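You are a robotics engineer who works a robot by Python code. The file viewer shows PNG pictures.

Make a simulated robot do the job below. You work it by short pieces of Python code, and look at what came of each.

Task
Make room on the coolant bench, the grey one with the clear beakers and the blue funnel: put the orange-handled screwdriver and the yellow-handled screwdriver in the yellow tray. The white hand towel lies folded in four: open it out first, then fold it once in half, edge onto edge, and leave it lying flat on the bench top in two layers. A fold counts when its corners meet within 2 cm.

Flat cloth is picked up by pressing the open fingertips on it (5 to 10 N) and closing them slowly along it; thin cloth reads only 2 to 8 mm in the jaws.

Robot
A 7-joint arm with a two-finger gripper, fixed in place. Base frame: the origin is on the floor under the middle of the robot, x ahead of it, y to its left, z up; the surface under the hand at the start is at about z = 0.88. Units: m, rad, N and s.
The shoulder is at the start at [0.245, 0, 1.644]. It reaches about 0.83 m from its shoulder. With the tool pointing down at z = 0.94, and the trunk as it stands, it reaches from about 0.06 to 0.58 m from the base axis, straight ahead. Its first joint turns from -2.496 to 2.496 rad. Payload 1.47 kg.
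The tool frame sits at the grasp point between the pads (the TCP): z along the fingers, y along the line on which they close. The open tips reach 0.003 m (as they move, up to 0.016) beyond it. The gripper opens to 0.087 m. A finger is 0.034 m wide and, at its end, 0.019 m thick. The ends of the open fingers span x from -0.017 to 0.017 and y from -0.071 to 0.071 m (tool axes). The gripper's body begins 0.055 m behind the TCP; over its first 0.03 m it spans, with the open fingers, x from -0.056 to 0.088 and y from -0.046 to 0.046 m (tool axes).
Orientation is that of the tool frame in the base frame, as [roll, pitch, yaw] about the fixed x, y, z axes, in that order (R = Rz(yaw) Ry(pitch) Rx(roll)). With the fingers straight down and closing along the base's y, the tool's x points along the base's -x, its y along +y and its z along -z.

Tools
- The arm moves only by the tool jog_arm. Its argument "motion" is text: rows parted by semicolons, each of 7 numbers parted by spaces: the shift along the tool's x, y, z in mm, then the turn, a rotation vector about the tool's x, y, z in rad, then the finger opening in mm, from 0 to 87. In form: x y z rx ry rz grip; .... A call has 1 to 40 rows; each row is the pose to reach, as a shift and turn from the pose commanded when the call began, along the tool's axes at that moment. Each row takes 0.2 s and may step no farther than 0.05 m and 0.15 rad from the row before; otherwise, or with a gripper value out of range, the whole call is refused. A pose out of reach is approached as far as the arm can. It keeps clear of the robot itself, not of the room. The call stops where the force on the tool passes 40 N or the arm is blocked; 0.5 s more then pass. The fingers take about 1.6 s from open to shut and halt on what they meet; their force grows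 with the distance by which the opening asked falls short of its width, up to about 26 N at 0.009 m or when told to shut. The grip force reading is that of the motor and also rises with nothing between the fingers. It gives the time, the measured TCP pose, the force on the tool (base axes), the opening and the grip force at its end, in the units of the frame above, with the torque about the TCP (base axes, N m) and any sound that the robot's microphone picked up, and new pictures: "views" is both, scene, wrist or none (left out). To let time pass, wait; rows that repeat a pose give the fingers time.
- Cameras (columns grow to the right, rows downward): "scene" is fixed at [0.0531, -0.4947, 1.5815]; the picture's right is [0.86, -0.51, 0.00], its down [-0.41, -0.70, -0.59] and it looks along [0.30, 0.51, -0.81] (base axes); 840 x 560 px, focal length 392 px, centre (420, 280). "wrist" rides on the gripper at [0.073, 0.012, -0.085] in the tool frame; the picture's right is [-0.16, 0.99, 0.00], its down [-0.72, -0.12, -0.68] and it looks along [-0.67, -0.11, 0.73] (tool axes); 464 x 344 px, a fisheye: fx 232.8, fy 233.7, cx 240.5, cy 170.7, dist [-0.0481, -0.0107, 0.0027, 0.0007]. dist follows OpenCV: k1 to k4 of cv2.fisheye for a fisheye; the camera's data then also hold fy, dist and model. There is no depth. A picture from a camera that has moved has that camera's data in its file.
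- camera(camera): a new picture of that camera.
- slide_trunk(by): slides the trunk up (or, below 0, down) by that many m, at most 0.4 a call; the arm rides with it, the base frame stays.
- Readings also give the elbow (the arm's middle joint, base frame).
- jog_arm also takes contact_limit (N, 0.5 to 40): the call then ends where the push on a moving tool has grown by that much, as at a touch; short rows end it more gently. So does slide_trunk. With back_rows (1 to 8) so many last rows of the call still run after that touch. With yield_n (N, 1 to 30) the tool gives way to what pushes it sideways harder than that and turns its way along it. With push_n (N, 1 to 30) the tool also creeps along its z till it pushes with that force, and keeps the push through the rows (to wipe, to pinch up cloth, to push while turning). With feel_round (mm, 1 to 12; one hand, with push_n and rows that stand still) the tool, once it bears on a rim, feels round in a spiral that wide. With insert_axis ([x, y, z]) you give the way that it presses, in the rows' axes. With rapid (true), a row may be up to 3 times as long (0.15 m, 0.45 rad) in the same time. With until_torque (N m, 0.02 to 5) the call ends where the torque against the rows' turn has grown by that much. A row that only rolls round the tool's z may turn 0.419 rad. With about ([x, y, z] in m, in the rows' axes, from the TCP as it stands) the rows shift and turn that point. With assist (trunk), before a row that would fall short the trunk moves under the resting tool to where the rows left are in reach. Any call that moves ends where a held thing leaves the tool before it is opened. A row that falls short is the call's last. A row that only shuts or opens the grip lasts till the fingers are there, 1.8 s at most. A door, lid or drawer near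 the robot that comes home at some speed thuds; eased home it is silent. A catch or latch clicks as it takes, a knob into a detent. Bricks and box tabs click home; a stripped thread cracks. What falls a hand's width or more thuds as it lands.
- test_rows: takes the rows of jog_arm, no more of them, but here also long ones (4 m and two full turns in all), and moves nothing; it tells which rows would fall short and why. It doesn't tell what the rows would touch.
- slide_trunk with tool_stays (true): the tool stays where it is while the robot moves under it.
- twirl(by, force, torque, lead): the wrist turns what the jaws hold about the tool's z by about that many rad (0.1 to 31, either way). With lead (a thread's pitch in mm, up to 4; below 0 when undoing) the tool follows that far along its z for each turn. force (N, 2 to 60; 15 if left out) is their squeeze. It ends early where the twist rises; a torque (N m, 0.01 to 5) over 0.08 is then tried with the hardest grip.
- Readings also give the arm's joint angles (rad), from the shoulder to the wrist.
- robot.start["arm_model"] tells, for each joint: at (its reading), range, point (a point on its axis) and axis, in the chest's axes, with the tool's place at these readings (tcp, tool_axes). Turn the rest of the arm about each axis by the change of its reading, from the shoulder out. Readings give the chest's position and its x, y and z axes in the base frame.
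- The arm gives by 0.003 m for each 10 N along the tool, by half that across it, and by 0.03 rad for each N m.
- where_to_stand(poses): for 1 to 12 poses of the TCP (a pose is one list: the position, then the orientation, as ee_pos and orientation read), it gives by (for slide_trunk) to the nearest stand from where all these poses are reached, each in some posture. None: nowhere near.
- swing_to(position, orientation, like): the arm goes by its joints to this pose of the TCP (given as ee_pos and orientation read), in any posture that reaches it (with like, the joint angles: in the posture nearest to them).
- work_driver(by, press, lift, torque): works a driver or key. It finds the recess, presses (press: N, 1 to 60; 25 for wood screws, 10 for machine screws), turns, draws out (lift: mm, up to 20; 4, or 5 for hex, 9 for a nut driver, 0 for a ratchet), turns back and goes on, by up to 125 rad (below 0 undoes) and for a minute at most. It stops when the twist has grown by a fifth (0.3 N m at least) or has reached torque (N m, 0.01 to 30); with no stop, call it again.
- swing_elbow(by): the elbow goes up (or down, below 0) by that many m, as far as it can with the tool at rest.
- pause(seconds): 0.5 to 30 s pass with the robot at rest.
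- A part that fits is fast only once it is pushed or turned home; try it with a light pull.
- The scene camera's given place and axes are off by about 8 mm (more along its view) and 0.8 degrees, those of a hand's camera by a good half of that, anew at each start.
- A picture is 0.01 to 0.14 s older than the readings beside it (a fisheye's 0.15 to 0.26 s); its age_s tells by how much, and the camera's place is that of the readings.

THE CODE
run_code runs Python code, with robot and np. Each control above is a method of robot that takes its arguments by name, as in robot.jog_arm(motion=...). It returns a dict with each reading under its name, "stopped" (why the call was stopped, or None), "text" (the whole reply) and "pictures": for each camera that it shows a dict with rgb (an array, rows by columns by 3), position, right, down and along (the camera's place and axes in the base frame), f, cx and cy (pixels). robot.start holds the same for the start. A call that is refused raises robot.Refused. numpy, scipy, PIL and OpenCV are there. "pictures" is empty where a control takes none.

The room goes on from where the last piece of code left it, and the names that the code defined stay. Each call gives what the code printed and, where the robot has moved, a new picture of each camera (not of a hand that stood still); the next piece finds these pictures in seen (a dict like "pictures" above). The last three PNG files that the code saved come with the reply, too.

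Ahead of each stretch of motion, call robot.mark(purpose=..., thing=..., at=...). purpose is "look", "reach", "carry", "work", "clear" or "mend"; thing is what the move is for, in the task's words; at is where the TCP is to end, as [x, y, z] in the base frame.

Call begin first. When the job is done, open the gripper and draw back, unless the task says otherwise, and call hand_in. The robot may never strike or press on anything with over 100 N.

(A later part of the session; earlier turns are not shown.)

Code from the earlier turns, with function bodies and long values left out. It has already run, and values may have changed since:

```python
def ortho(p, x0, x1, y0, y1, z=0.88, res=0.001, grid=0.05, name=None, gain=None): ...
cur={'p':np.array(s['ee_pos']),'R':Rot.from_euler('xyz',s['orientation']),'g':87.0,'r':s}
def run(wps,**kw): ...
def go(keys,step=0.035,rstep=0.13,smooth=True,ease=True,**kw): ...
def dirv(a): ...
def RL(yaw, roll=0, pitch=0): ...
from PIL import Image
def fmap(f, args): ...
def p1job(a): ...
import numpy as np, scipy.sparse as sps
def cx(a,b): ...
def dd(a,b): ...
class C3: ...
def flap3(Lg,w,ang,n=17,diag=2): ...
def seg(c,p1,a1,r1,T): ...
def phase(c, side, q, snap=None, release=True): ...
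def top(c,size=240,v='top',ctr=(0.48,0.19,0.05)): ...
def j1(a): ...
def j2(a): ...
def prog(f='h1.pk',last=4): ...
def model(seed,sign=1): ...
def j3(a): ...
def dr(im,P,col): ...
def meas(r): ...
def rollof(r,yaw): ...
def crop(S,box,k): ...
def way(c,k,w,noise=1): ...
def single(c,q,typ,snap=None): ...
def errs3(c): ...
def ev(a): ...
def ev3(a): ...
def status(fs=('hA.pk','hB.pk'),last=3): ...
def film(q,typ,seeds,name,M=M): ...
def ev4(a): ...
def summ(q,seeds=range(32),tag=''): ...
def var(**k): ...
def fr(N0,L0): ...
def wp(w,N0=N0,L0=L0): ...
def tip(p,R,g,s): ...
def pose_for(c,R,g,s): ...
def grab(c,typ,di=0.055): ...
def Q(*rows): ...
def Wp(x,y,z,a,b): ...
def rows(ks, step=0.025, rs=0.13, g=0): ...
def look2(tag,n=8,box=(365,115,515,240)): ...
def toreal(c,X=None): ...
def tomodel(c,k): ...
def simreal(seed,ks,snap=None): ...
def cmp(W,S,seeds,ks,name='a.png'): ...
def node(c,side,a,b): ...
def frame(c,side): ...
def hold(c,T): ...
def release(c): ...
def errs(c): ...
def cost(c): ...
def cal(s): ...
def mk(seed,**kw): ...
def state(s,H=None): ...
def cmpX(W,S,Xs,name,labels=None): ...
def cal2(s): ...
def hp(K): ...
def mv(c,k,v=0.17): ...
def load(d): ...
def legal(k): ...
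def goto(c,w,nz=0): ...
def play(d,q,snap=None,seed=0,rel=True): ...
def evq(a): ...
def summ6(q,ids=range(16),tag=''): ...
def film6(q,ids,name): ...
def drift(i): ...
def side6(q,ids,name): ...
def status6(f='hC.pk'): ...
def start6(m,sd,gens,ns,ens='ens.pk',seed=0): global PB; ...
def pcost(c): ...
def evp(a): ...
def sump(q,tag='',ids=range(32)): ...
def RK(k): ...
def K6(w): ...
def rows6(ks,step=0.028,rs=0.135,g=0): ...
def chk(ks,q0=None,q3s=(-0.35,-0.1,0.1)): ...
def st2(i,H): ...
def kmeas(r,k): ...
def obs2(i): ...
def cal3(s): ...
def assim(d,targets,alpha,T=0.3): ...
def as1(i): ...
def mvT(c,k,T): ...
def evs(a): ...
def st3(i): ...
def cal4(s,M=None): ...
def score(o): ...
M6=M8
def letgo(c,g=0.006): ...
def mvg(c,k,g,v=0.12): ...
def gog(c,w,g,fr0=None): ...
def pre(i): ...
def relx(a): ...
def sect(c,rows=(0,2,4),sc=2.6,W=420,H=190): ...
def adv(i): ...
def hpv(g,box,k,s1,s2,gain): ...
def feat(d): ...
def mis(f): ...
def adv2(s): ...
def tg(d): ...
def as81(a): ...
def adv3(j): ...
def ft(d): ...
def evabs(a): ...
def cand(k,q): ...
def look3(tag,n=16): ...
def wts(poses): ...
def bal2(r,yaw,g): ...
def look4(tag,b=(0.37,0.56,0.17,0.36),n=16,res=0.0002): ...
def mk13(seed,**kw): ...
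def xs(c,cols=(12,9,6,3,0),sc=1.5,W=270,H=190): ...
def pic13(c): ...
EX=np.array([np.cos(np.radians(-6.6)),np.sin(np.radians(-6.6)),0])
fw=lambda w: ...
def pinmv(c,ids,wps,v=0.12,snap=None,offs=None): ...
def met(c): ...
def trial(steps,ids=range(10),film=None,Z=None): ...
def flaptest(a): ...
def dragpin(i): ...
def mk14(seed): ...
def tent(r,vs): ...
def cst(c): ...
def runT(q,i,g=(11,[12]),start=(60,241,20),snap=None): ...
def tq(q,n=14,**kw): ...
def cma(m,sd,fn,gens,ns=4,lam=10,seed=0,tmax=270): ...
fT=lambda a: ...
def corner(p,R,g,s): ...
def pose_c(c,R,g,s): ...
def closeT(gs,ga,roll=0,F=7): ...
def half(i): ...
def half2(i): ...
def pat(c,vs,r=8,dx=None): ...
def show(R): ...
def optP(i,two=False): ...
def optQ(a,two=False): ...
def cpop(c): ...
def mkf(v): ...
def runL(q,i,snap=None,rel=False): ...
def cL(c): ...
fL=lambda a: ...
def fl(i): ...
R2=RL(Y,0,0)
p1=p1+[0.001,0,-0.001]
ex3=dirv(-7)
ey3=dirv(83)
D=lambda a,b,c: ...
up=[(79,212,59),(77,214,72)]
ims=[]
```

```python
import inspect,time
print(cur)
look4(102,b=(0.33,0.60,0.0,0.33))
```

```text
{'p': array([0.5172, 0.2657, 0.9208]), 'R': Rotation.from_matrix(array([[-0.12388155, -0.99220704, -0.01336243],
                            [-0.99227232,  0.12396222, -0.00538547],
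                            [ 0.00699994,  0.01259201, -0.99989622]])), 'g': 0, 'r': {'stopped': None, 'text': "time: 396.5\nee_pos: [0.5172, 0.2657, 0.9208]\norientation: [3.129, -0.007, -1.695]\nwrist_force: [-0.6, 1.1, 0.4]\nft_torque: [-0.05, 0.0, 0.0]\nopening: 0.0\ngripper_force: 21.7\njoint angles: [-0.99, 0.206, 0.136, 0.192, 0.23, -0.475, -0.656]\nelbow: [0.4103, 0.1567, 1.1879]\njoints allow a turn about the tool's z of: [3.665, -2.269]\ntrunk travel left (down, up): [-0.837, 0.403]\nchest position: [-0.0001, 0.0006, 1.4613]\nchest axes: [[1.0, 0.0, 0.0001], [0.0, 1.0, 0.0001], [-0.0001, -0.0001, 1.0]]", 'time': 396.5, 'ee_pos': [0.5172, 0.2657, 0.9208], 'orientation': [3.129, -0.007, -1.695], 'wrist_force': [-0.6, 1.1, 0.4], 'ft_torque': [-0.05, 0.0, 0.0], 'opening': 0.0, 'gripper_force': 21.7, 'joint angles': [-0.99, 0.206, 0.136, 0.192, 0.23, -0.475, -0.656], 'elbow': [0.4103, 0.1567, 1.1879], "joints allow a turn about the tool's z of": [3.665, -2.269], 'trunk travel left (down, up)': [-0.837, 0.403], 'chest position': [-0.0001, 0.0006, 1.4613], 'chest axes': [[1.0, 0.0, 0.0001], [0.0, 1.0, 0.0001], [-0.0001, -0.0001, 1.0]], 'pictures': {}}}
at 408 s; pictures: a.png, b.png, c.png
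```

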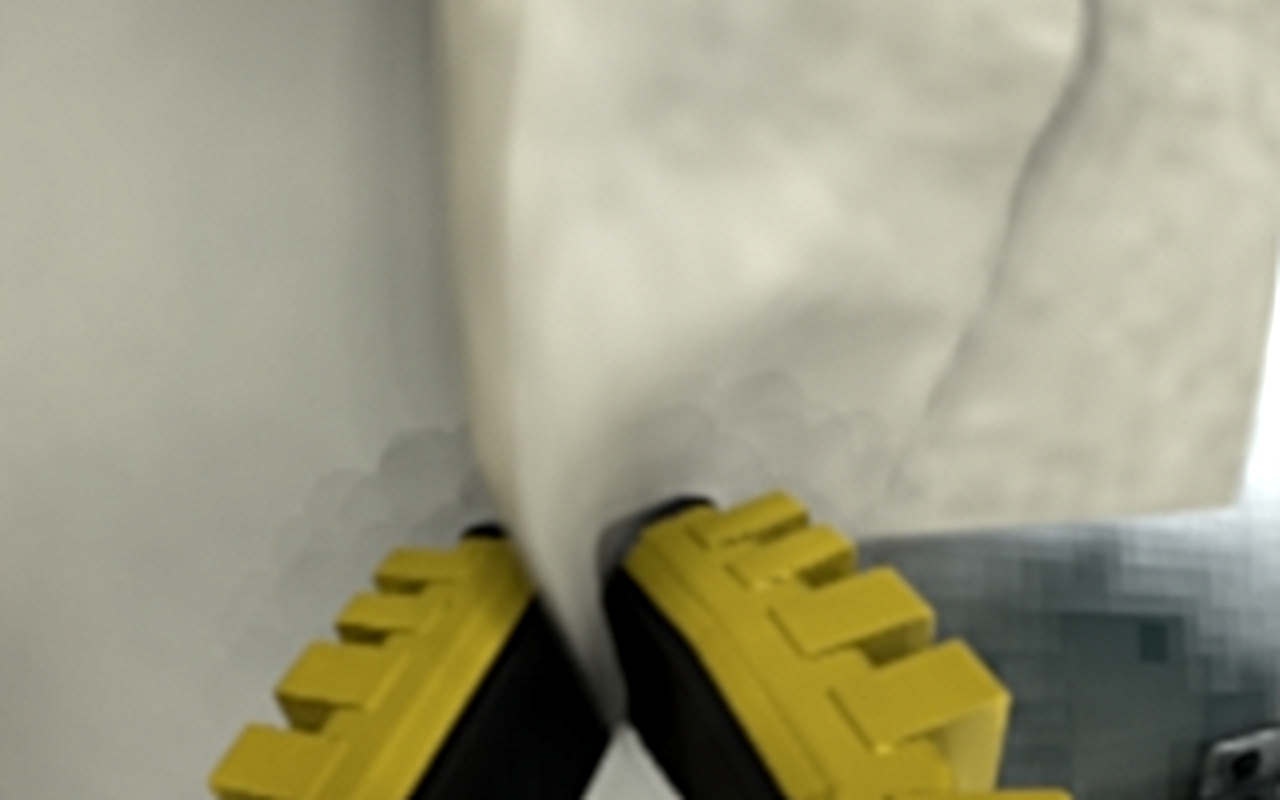

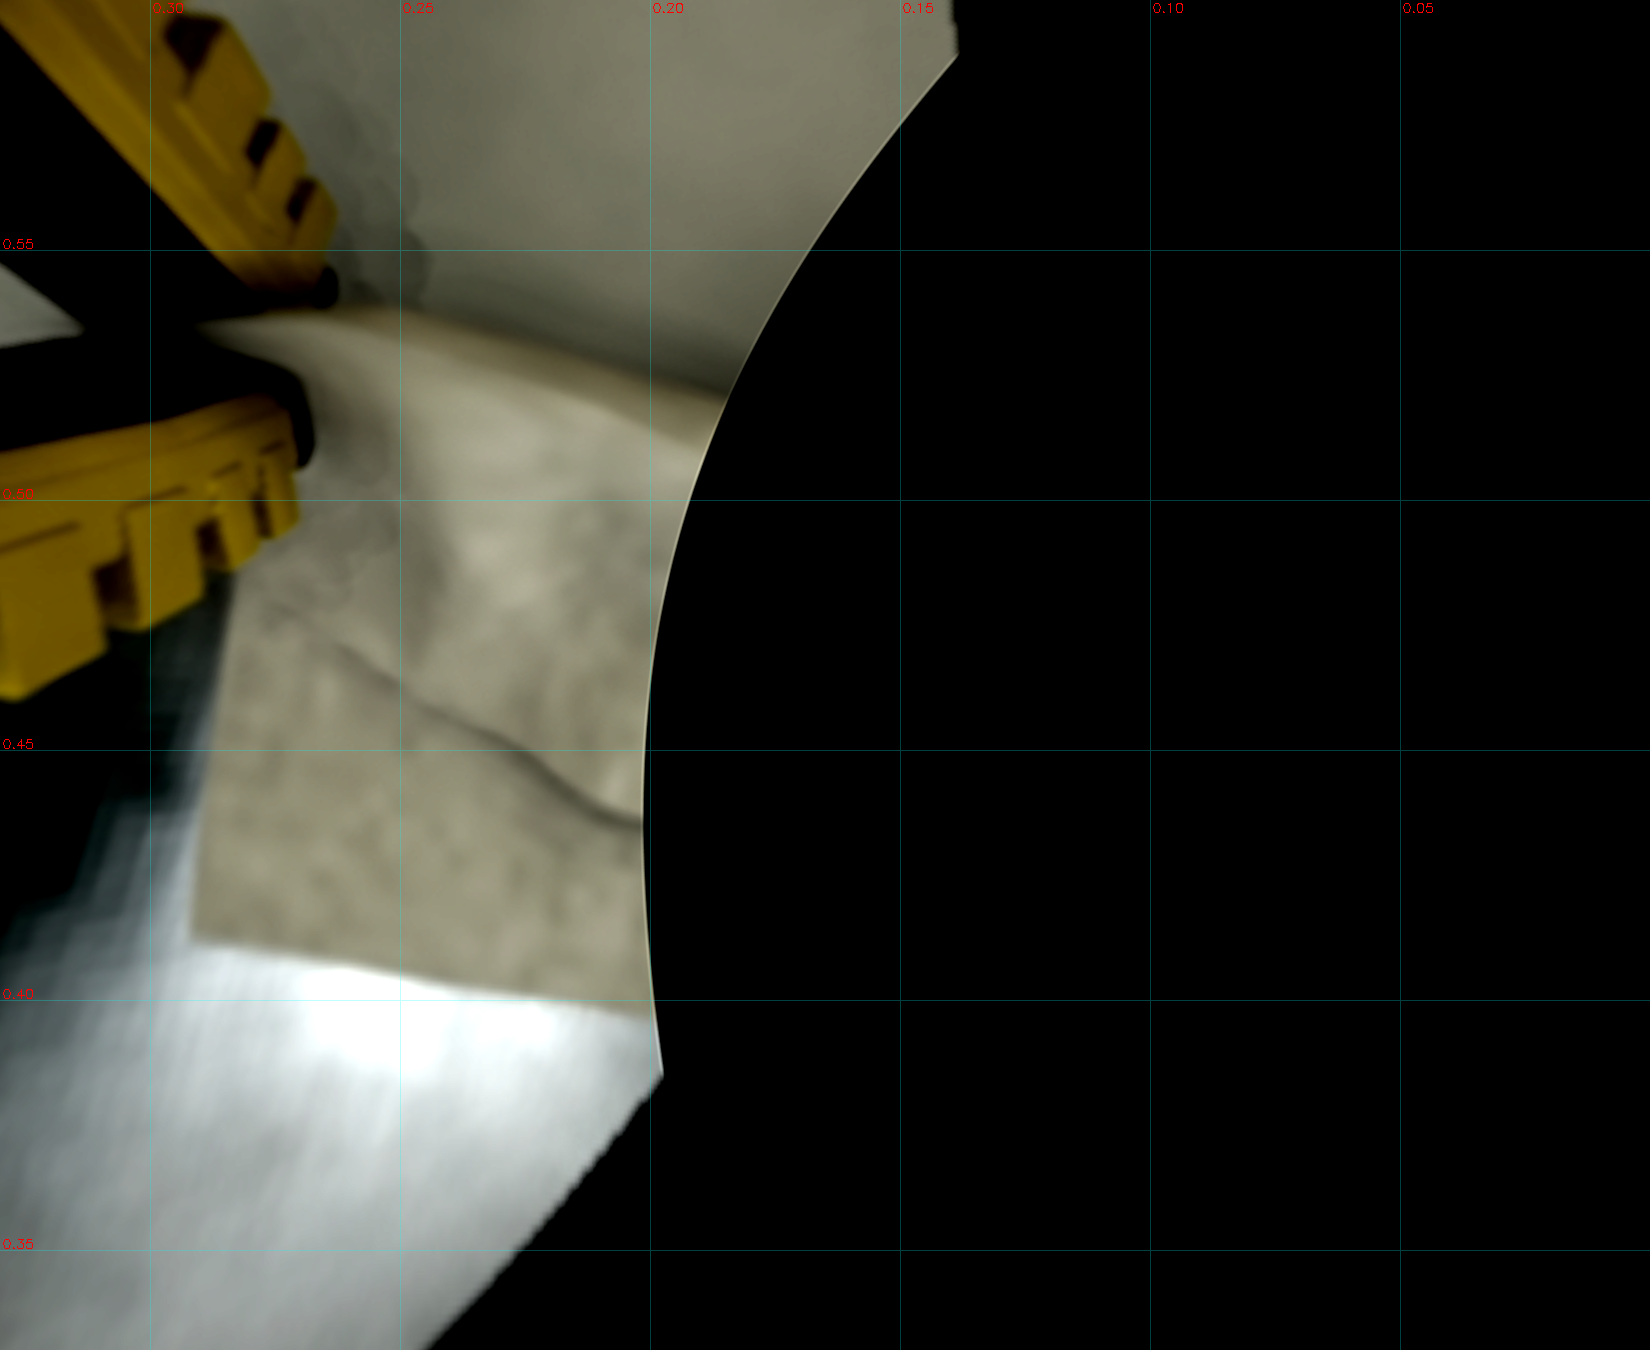

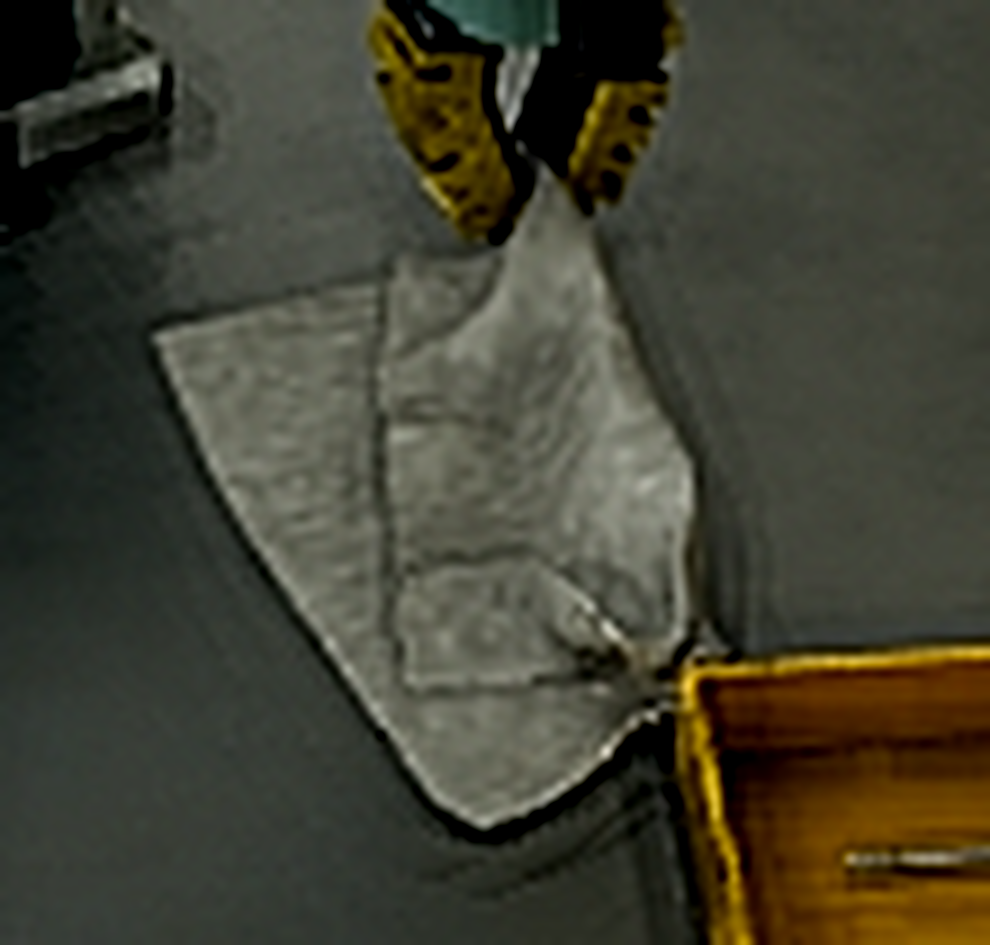

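```python
Image.fromarray(ortho(S102,0.30,0.65,-0.02,0.36,z=0.885,res=0.0003,gain=(30,170))).save('a.png')
Image.fromarray(S102['rgb'].astype(np.uint8)).resize((1680,1120),Image.LANCZOS).save('b.png')
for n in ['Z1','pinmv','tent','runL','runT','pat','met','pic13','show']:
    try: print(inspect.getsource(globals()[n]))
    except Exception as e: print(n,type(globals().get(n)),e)
print(type(M6), list(M6.keys())[:60] if isinstance(M6,dict) else '')
```

```text
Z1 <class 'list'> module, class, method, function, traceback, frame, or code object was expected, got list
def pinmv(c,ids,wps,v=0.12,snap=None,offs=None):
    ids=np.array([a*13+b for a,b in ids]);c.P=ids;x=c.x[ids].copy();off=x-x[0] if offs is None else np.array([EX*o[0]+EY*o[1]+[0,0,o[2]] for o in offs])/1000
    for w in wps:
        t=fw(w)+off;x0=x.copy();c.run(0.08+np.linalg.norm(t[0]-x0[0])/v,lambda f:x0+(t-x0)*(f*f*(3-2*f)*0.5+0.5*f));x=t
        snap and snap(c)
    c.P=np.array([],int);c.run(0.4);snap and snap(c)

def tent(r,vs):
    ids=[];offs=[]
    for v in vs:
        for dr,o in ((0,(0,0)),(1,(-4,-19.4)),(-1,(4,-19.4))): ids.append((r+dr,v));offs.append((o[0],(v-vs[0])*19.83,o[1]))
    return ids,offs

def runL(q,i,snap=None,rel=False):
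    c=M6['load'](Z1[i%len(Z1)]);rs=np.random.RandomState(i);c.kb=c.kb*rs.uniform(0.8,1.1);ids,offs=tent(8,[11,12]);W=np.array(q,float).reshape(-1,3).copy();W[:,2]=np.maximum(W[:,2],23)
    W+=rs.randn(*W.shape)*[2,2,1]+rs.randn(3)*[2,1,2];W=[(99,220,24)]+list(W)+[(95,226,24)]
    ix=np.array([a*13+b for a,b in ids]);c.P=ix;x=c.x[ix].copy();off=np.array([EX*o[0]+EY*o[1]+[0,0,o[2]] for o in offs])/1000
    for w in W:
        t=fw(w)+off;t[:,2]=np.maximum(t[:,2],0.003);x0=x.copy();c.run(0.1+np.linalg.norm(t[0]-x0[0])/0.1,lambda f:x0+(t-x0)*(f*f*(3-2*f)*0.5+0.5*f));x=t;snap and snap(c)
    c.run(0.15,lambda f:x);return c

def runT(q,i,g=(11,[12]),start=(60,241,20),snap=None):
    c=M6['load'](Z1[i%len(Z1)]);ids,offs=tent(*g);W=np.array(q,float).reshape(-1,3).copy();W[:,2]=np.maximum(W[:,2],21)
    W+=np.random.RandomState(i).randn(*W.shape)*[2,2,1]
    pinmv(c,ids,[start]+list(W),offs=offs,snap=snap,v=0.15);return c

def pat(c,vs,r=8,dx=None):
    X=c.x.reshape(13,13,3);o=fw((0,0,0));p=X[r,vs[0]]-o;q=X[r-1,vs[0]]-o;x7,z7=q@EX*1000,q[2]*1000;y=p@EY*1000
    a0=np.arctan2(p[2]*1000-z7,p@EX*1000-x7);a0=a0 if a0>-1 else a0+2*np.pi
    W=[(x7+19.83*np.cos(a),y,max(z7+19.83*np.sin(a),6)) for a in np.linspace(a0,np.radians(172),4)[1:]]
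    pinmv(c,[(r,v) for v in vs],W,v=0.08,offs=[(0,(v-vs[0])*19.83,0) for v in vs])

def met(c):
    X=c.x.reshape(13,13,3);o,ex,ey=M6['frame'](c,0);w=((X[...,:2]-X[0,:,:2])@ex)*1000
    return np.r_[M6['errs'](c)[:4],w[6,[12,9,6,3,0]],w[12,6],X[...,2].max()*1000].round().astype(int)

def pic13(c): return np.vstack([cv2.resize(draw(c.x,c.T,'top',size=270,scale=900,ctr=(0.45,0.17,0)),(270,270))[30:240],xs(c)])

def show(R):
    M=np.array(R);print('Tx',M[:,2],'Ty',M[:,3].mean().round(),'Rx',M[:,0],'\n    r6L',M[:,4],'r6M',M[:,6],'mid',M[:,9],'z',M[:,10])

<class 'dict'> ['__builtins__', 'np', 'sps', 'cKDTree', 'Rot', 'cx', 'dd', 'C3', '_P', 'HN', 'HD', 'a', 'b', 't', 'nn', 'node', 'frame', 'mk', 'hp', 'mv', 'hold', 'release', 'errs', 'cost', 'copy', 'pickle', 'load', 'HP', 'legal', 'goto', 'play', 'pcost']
at 408 s; pictures: a.png, b.png
```

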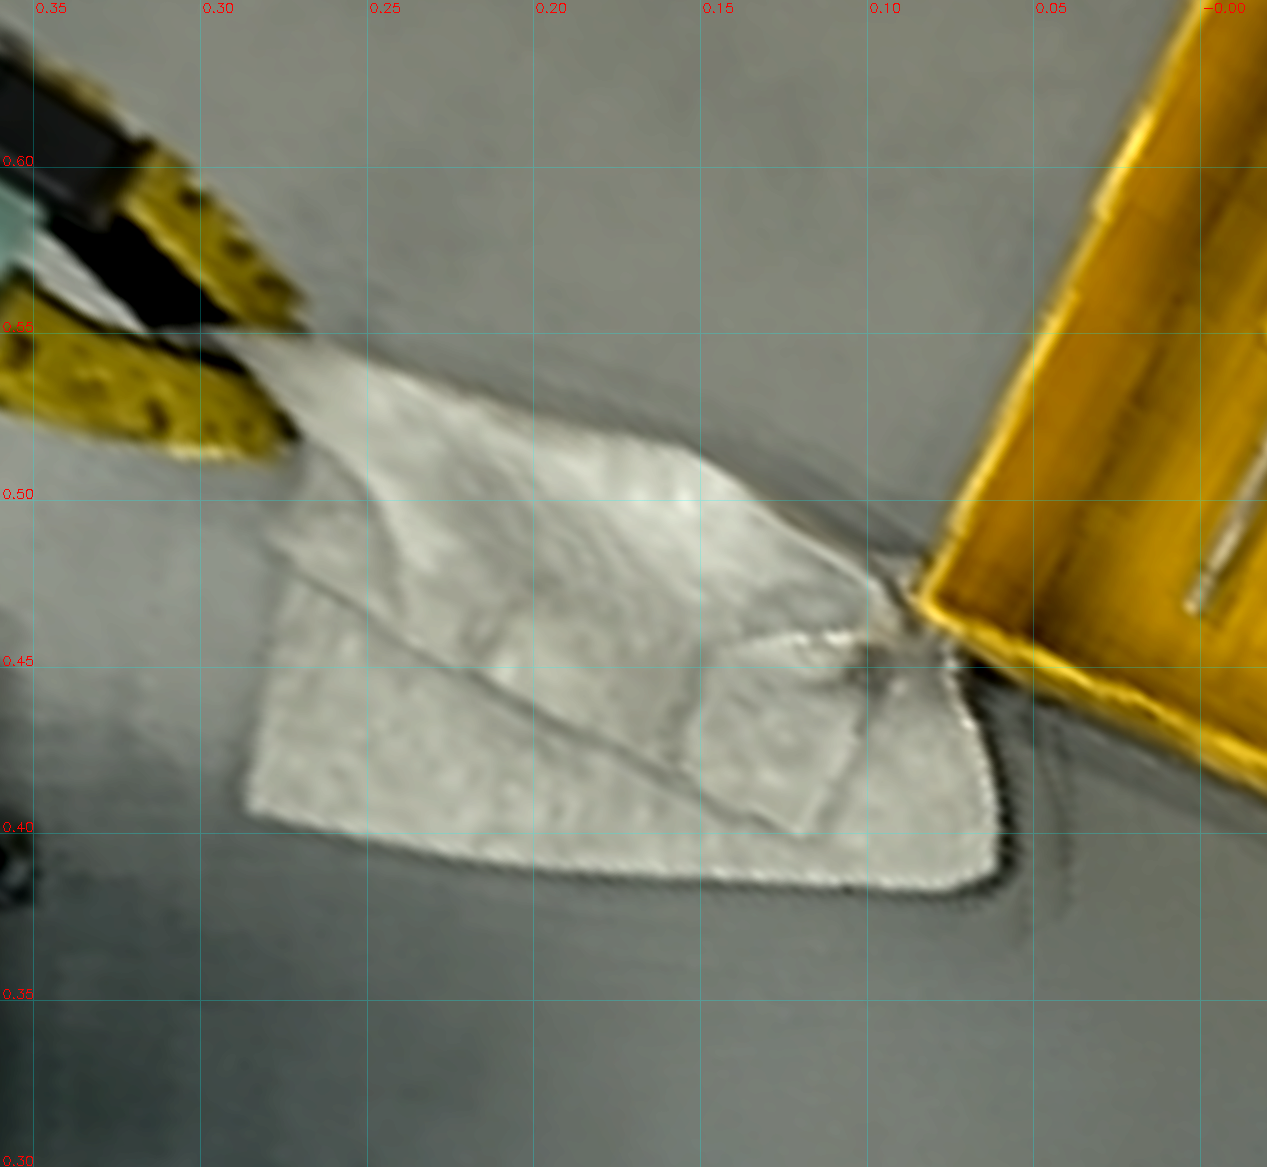

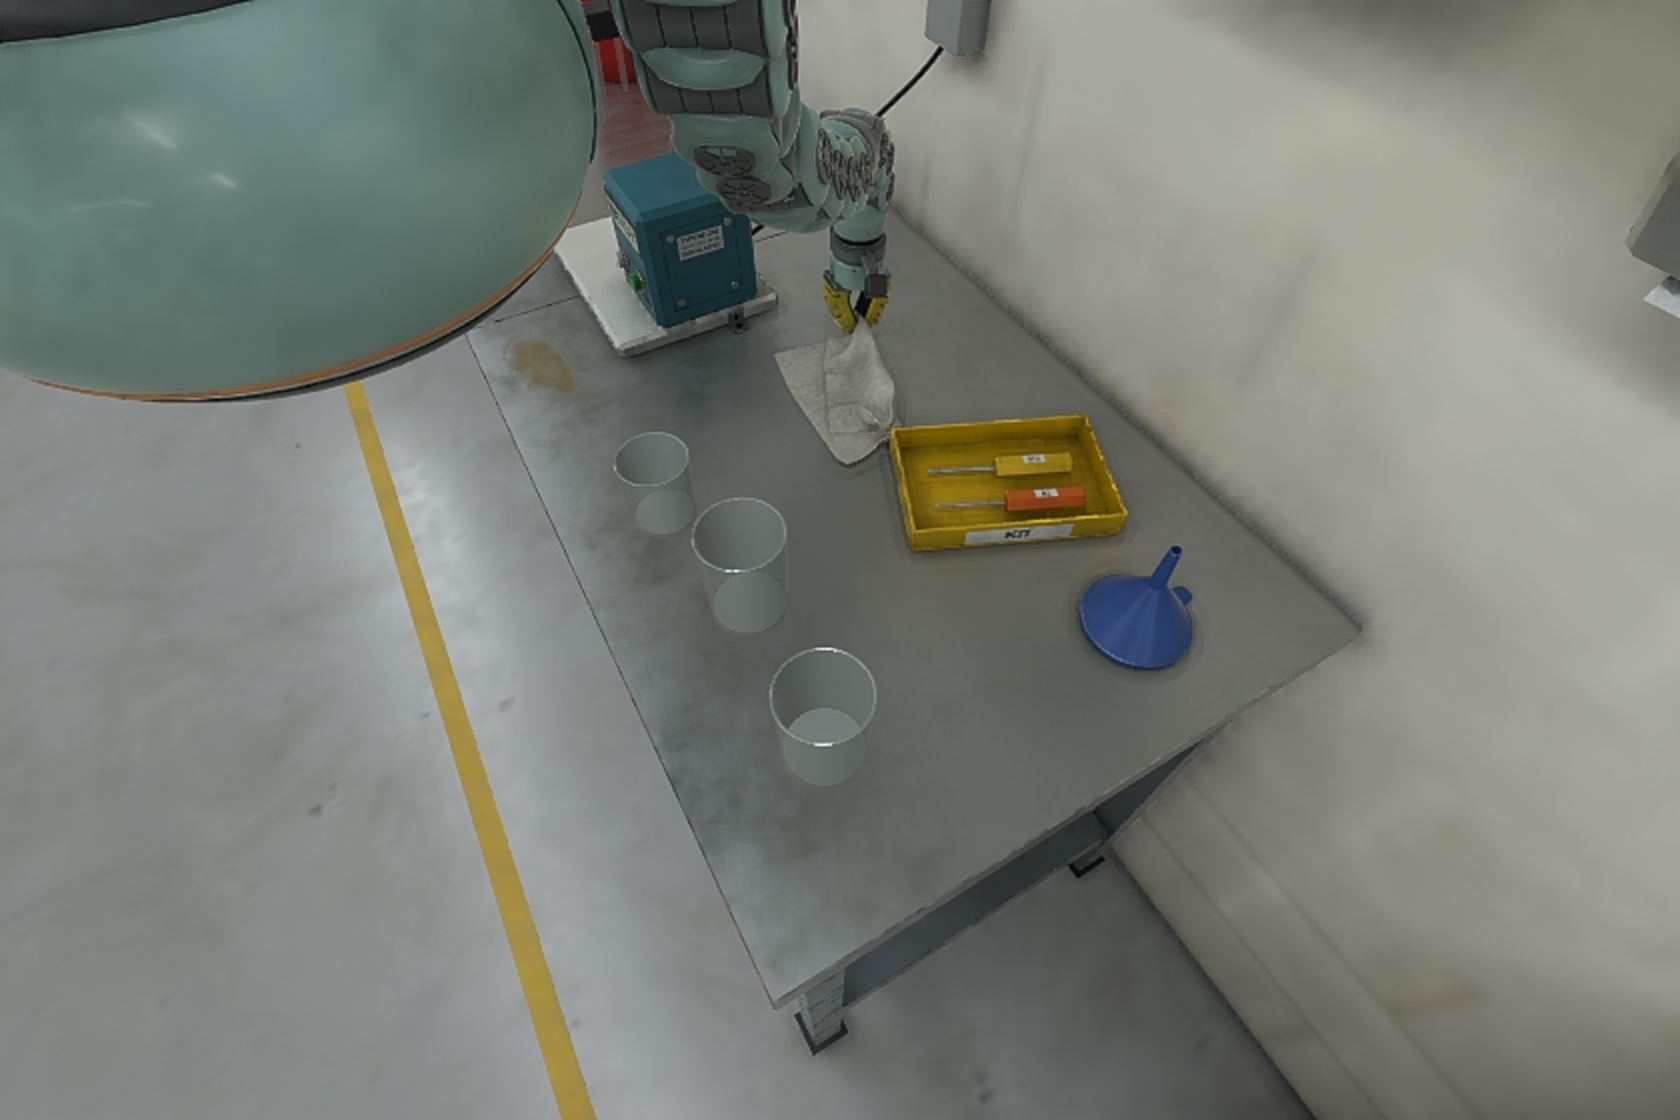

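```python
robot.mark(purpose='mend',thing='white hand towel',at=[round(float(v),3) for v in D(8,4,1)])
r=go([(D(13,4,10),R2,0),(D(8,4,2),R2,0)],step=0.005)
print(r['ee_pos'],r['wrist_force'],r['opening'],r['gripper_force'])
look4(103,b=(0.37,0.58,0.14,0.33))
Image.fromarray(ortho(S103,0.33,0.60,0.02,0.33,z=0.885,res=0.0003,gain=(30,170))).save('a.png')
```

```text
{'stopped': None, 'time': 409.1, 'ee_pos': [0.513, 0.2663, 0.9095], 'orientation': [-3.137, 0.006, -1.694], 'wrist_force': [0.2, -0.2, 0.1], 'opening': 0.0, 'gripper_force': 22.0, 'elbow': [0.4073, 0.1576, 1.183], 'joint angles': [-0.998, 0.201, 0.129, 0.185, 0.218, -0.45, -0.646], 'chest position': [-0.0001, 0.0006, 1.4613]}
['ft_torque: [0.01, -0.02, -0.01]', "joints allow a turn about the tool's z of: [3.665, -2.269]"]
[0.513, 0.2663, 0.9095] [0.2, -0.2, 0.1] 0.0 22.0
at 413 s; pictures: scene, wrist, b.png, c.png, a.png
```

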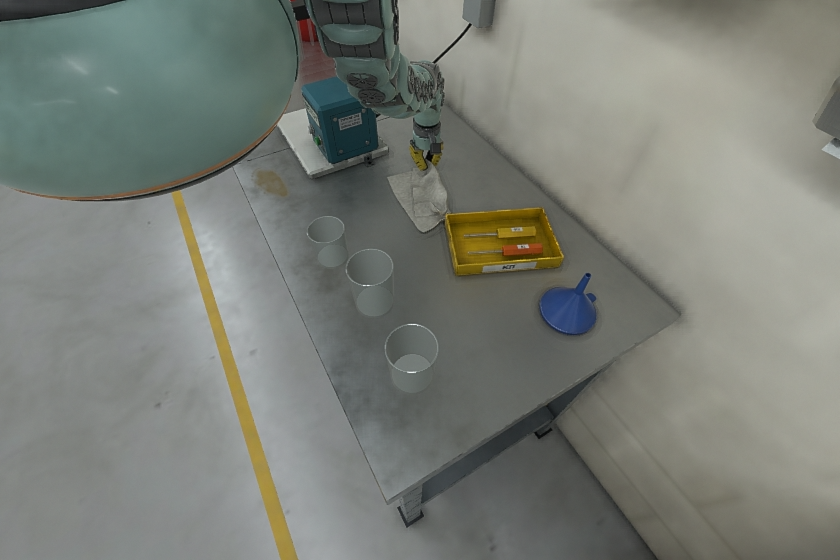

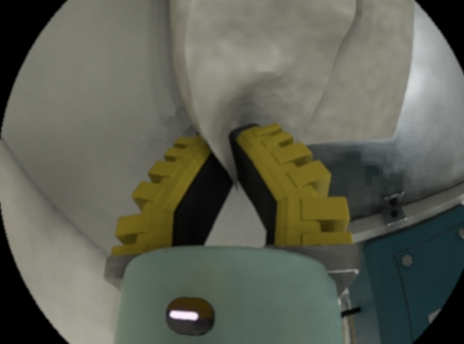

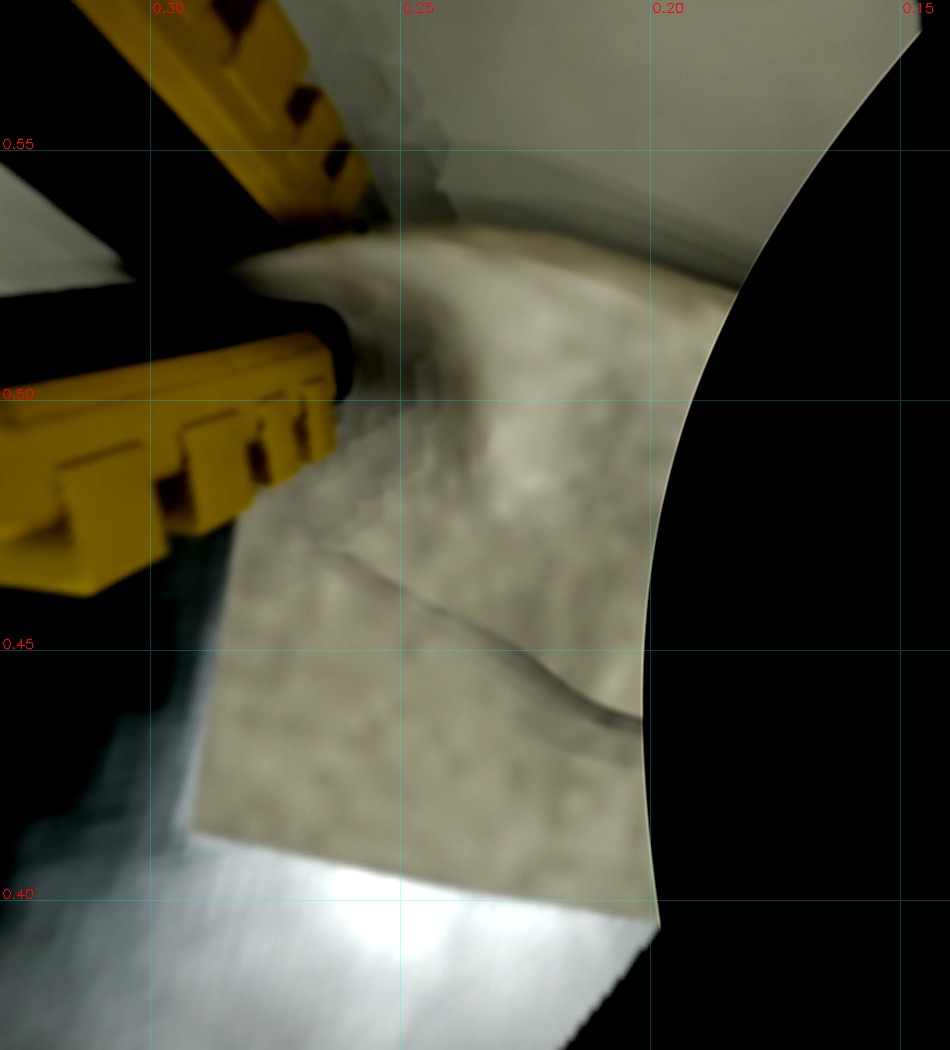

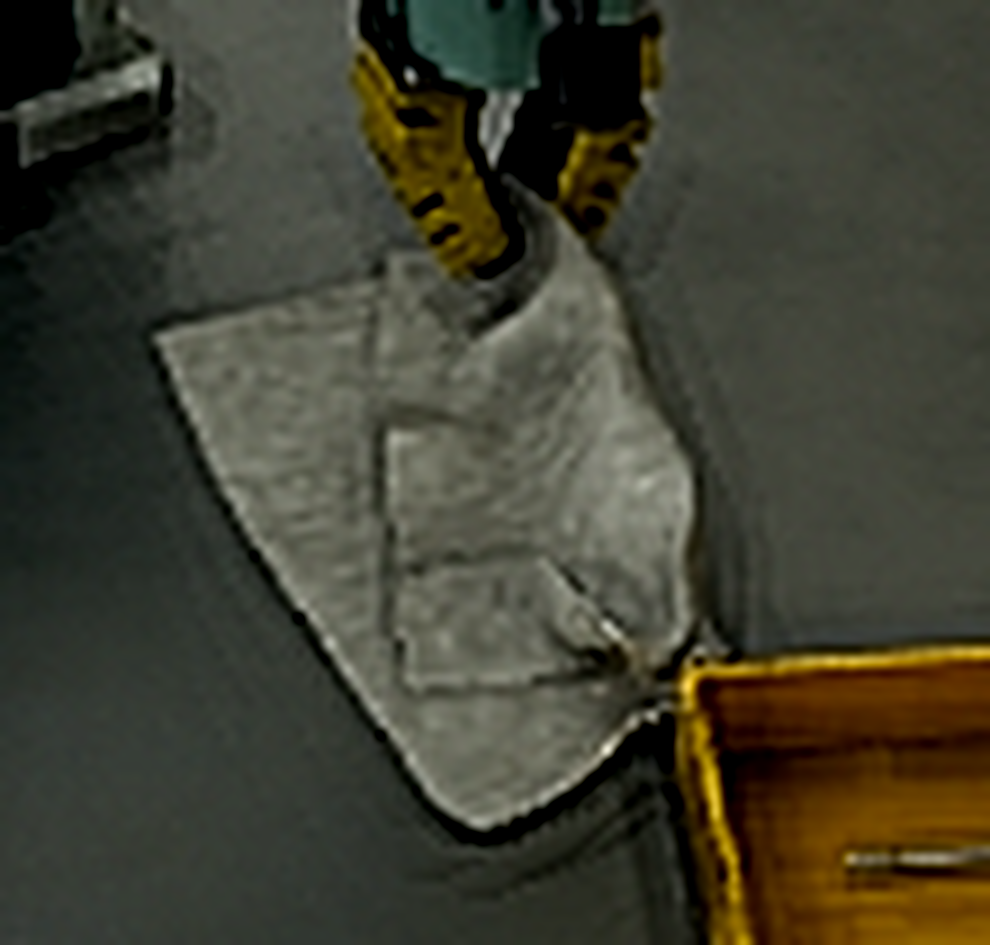

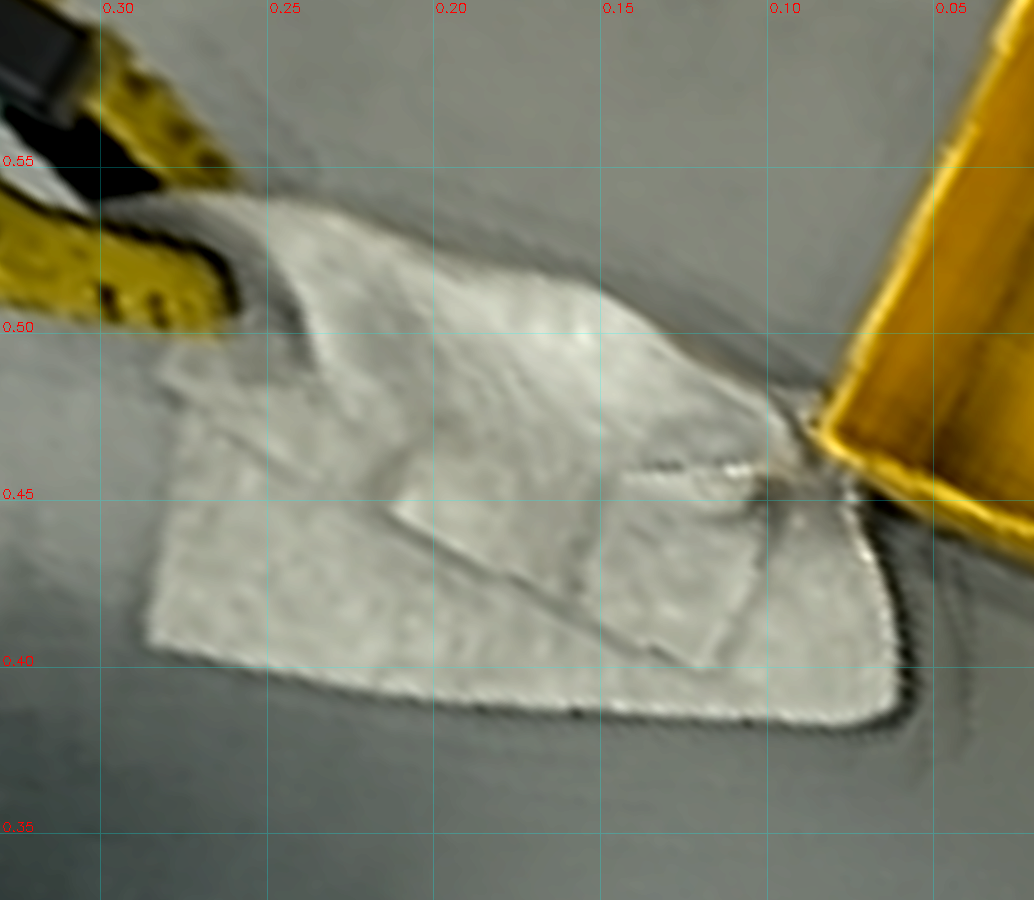

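```python
robot.mark(purpose='mend',thing='white hand towel',at=[round(float(v),3) for v in D(17,15,3)])
r=go([(D(9,8,13),R2,0),(D(10,16,14),R2,0),(D(17,15,3),R2,0)],step=0.006)
print(r['ee_pos'],r['wrist_force'],r['opening'],r['gripper_force'])
look4(104,b=(0.37,0.58,0.14,0.33))
Image.fromarray(ortho(S104,0.33,0.60,0.02,0.33,z=0.885,res=0.0003,gain=(30,170))).save('a.png')
```

```text
{'stopped': None, 'time': 415.1, 'ee_pos': [0.523, 0.2756, 0.913], 'orientation': [-3.137, 0.006, -1.695], 'wrist_force': [-0.3, -0.5, -0.1], 'opening': 0.0, 'gripper_force': 21.8, 'elbow': [0.4142, 0.1723, 1.1919], 'joint angles': [-0.998, 0.239, 0.127, 0.134, 0.199, -0.422, -0.675], 'chest position': [-0.0001, 0.0006, 1.4613]}
['ft_torque: [-0.01, -0.01, -0.02]', "joints allow a turn about the tool's z of: [3.84, -2.269]"]
[0.523, 0.2756, 0.913] [-0.3, -0.5, -0.1] 0.0 21.8
at 416 s; pictures: scene, wrist, b.png, c.png, a.png
```

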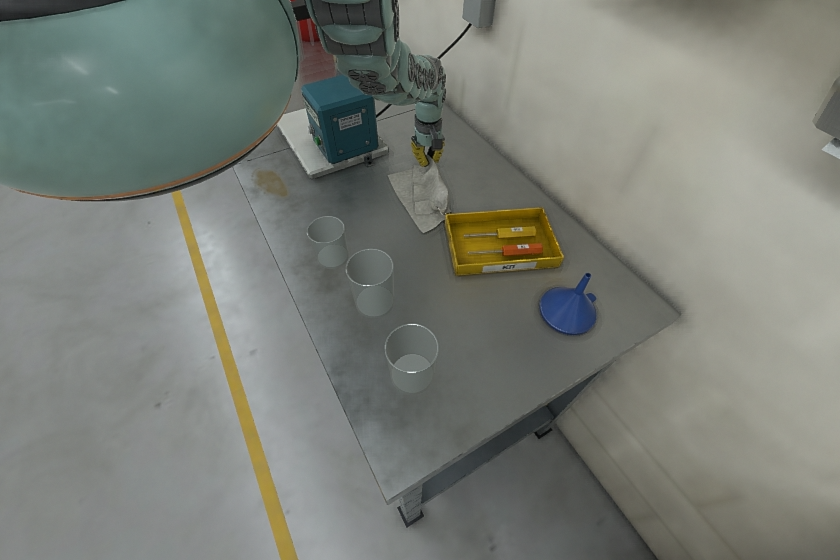

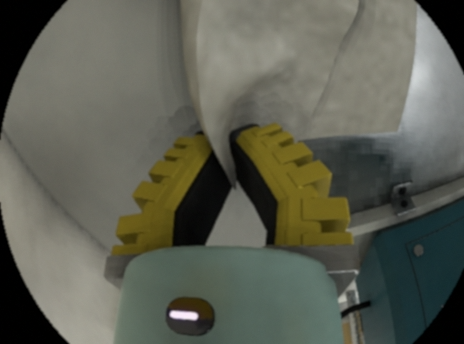

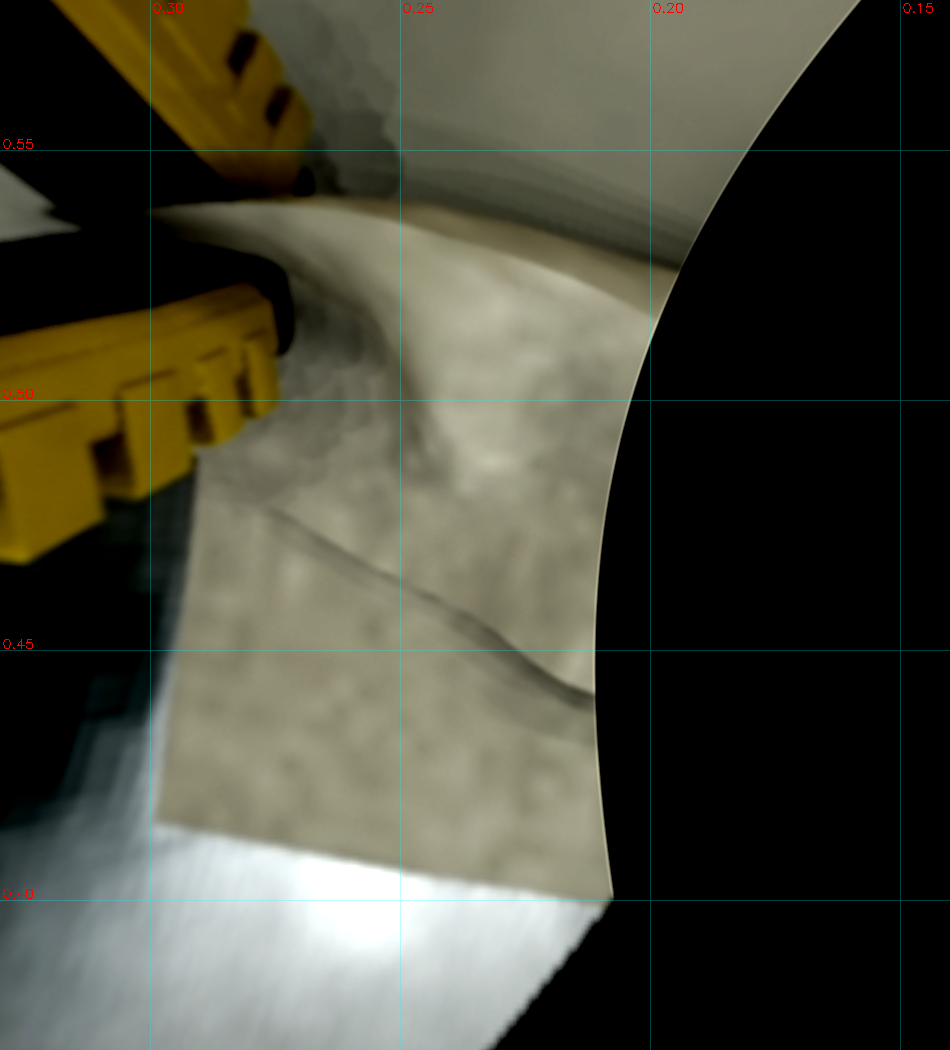

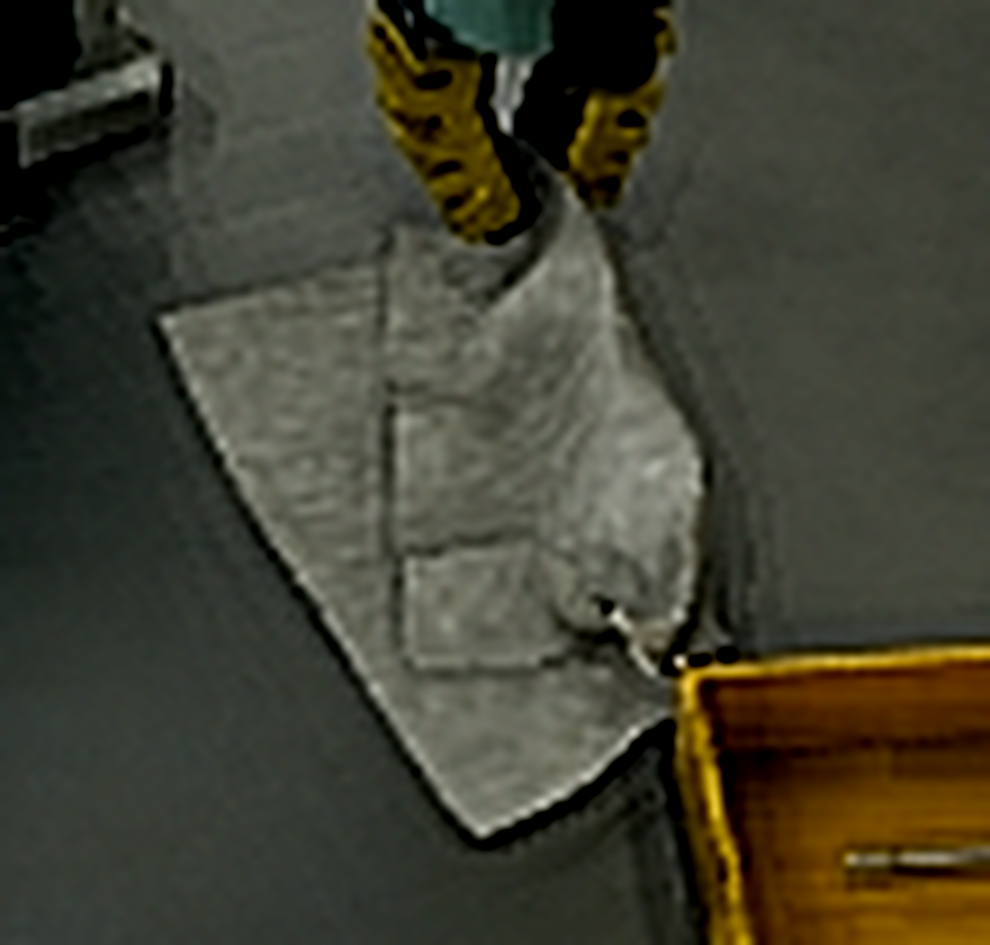

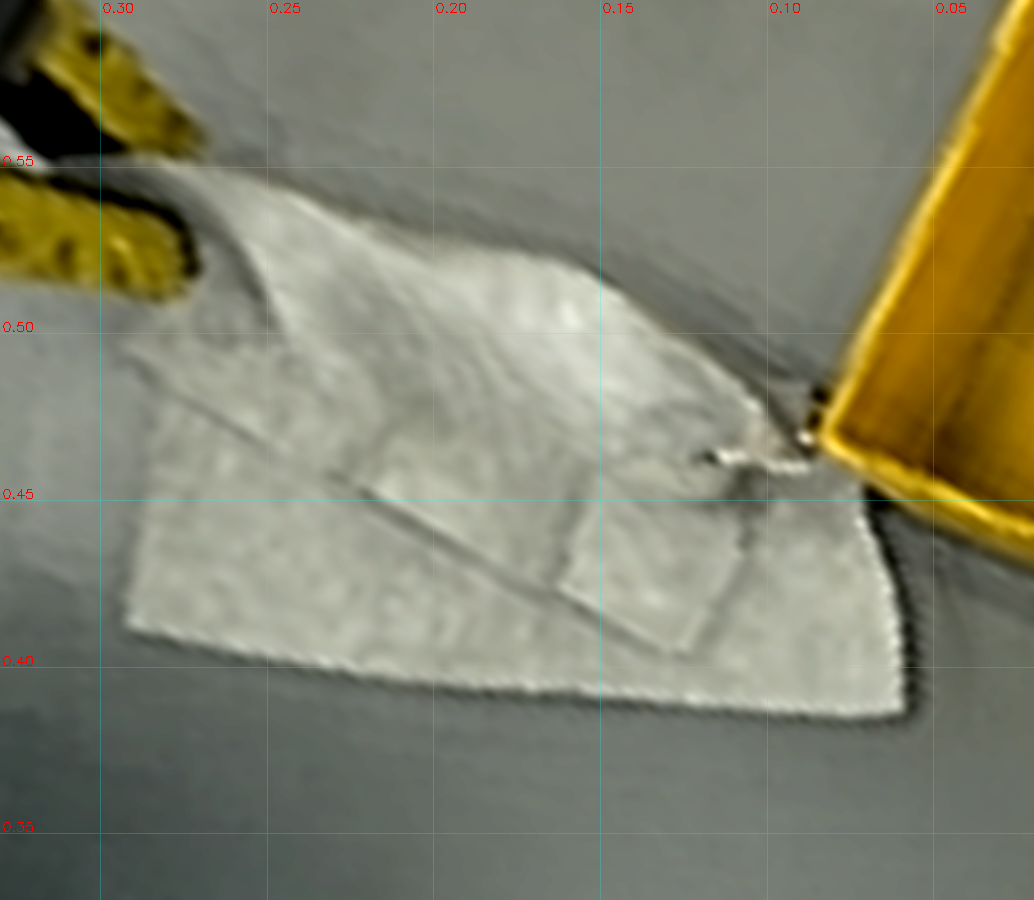

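```python
ga=50;Ya=91+np.degrees(np.arcsin(8.5/(26.5+1.03*ga)))-8.5
RB=RL(Ya,0,12)
cB=np.array([0.499,0.296,0.884+0.016])
pB=pose_c(cB,RB,ga,-1);print(pB,corner(pB,RB,ga,1))
robot.mark(purpose='mend',thing='white hand towel',at=[round(float(v),3) for v in pB])
p0=cur['p'].copy()
w=[(p0+[0.003,0,0],R2,10),(p0+[0.006,0.001,0],R2,18),(p0+[0.006,0.002,0],R2,18)]
run(w)
r=go([(p0+[0.006,0.046,0.008],RL(84,0,2),18),(np.array([0.485,0.324,0.922]),RL(87,0,6),34),(pB,RB,ga)],step=0.014)
print(r['ee_pos'],r['wrist_force'],r['opening'])
look4(105,b=(0.37,0.58,0.17,0.36))
Image.fromarray(ortho(S105,0.33,0.60,0.02,0.33,z=0.885,res=0.0003,gain=(30,170))).save('a.png')
```

```text
[0.46031005 0.31070346 0.91655853] [0.42101838 0.29769313 0.9       ]
{'stopped': None, 'time': 417.3, 'ee_pos': [0.5303, 0.2799, 0.9118], 'orientation': [-3.137, 0.006, -1.695], 'wrist_force': [0.2, 0.3, 0.1], 'opening': 0.0201, 'gripper_force': 5.2, 'elbow': [0.4271, 0.1848, 1.2038], 'joint angles': [-0.993, 0.272, 0.124, 0.087, 0.183, -0.391, -0.705], 'chest position': [-0.0001, 0.0006, 1.4613]}
['ft_torque: [0.01, -0.02, 0.01]', "joints allow a turn about the tool's z of: [3.665, -2.443]"]
{'stopped': None, 'time': 418.3, 'ee_pos': [0.5286, 0.2967, 0.9155], 'orientation': [-3.135, 0.019, -1.689], 'wrist_force': [0.0, 0.9, 0.1], 'opening': 0.0201, 'gripper_force': 5.1, 'elbow': [0.4387, 0.1978, 1.2303], 'joint angles': [-0.806, 0.332, 0.002, 0.003, 0.01, -0.332, -0.656], 'chest position': [-0.0001, -0.0001, 1.4629]}
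['ft_torque: [-0.03, 0.0, 0.0]', "out of reach, approached as far as the arm can: row 3 (row 3: the arm can't take that pose from this posture; short by 0.014 m and 0.017 rad)", "joints allow a turn about the tool's z of: [3.665, -2.269]"]
[0.5286, 0.2967, 0.9155] [0.0, 0.9, 0.1] 0.0201
at 418 s; pictures: scene, wrist, b.png, c.png, a.png
```

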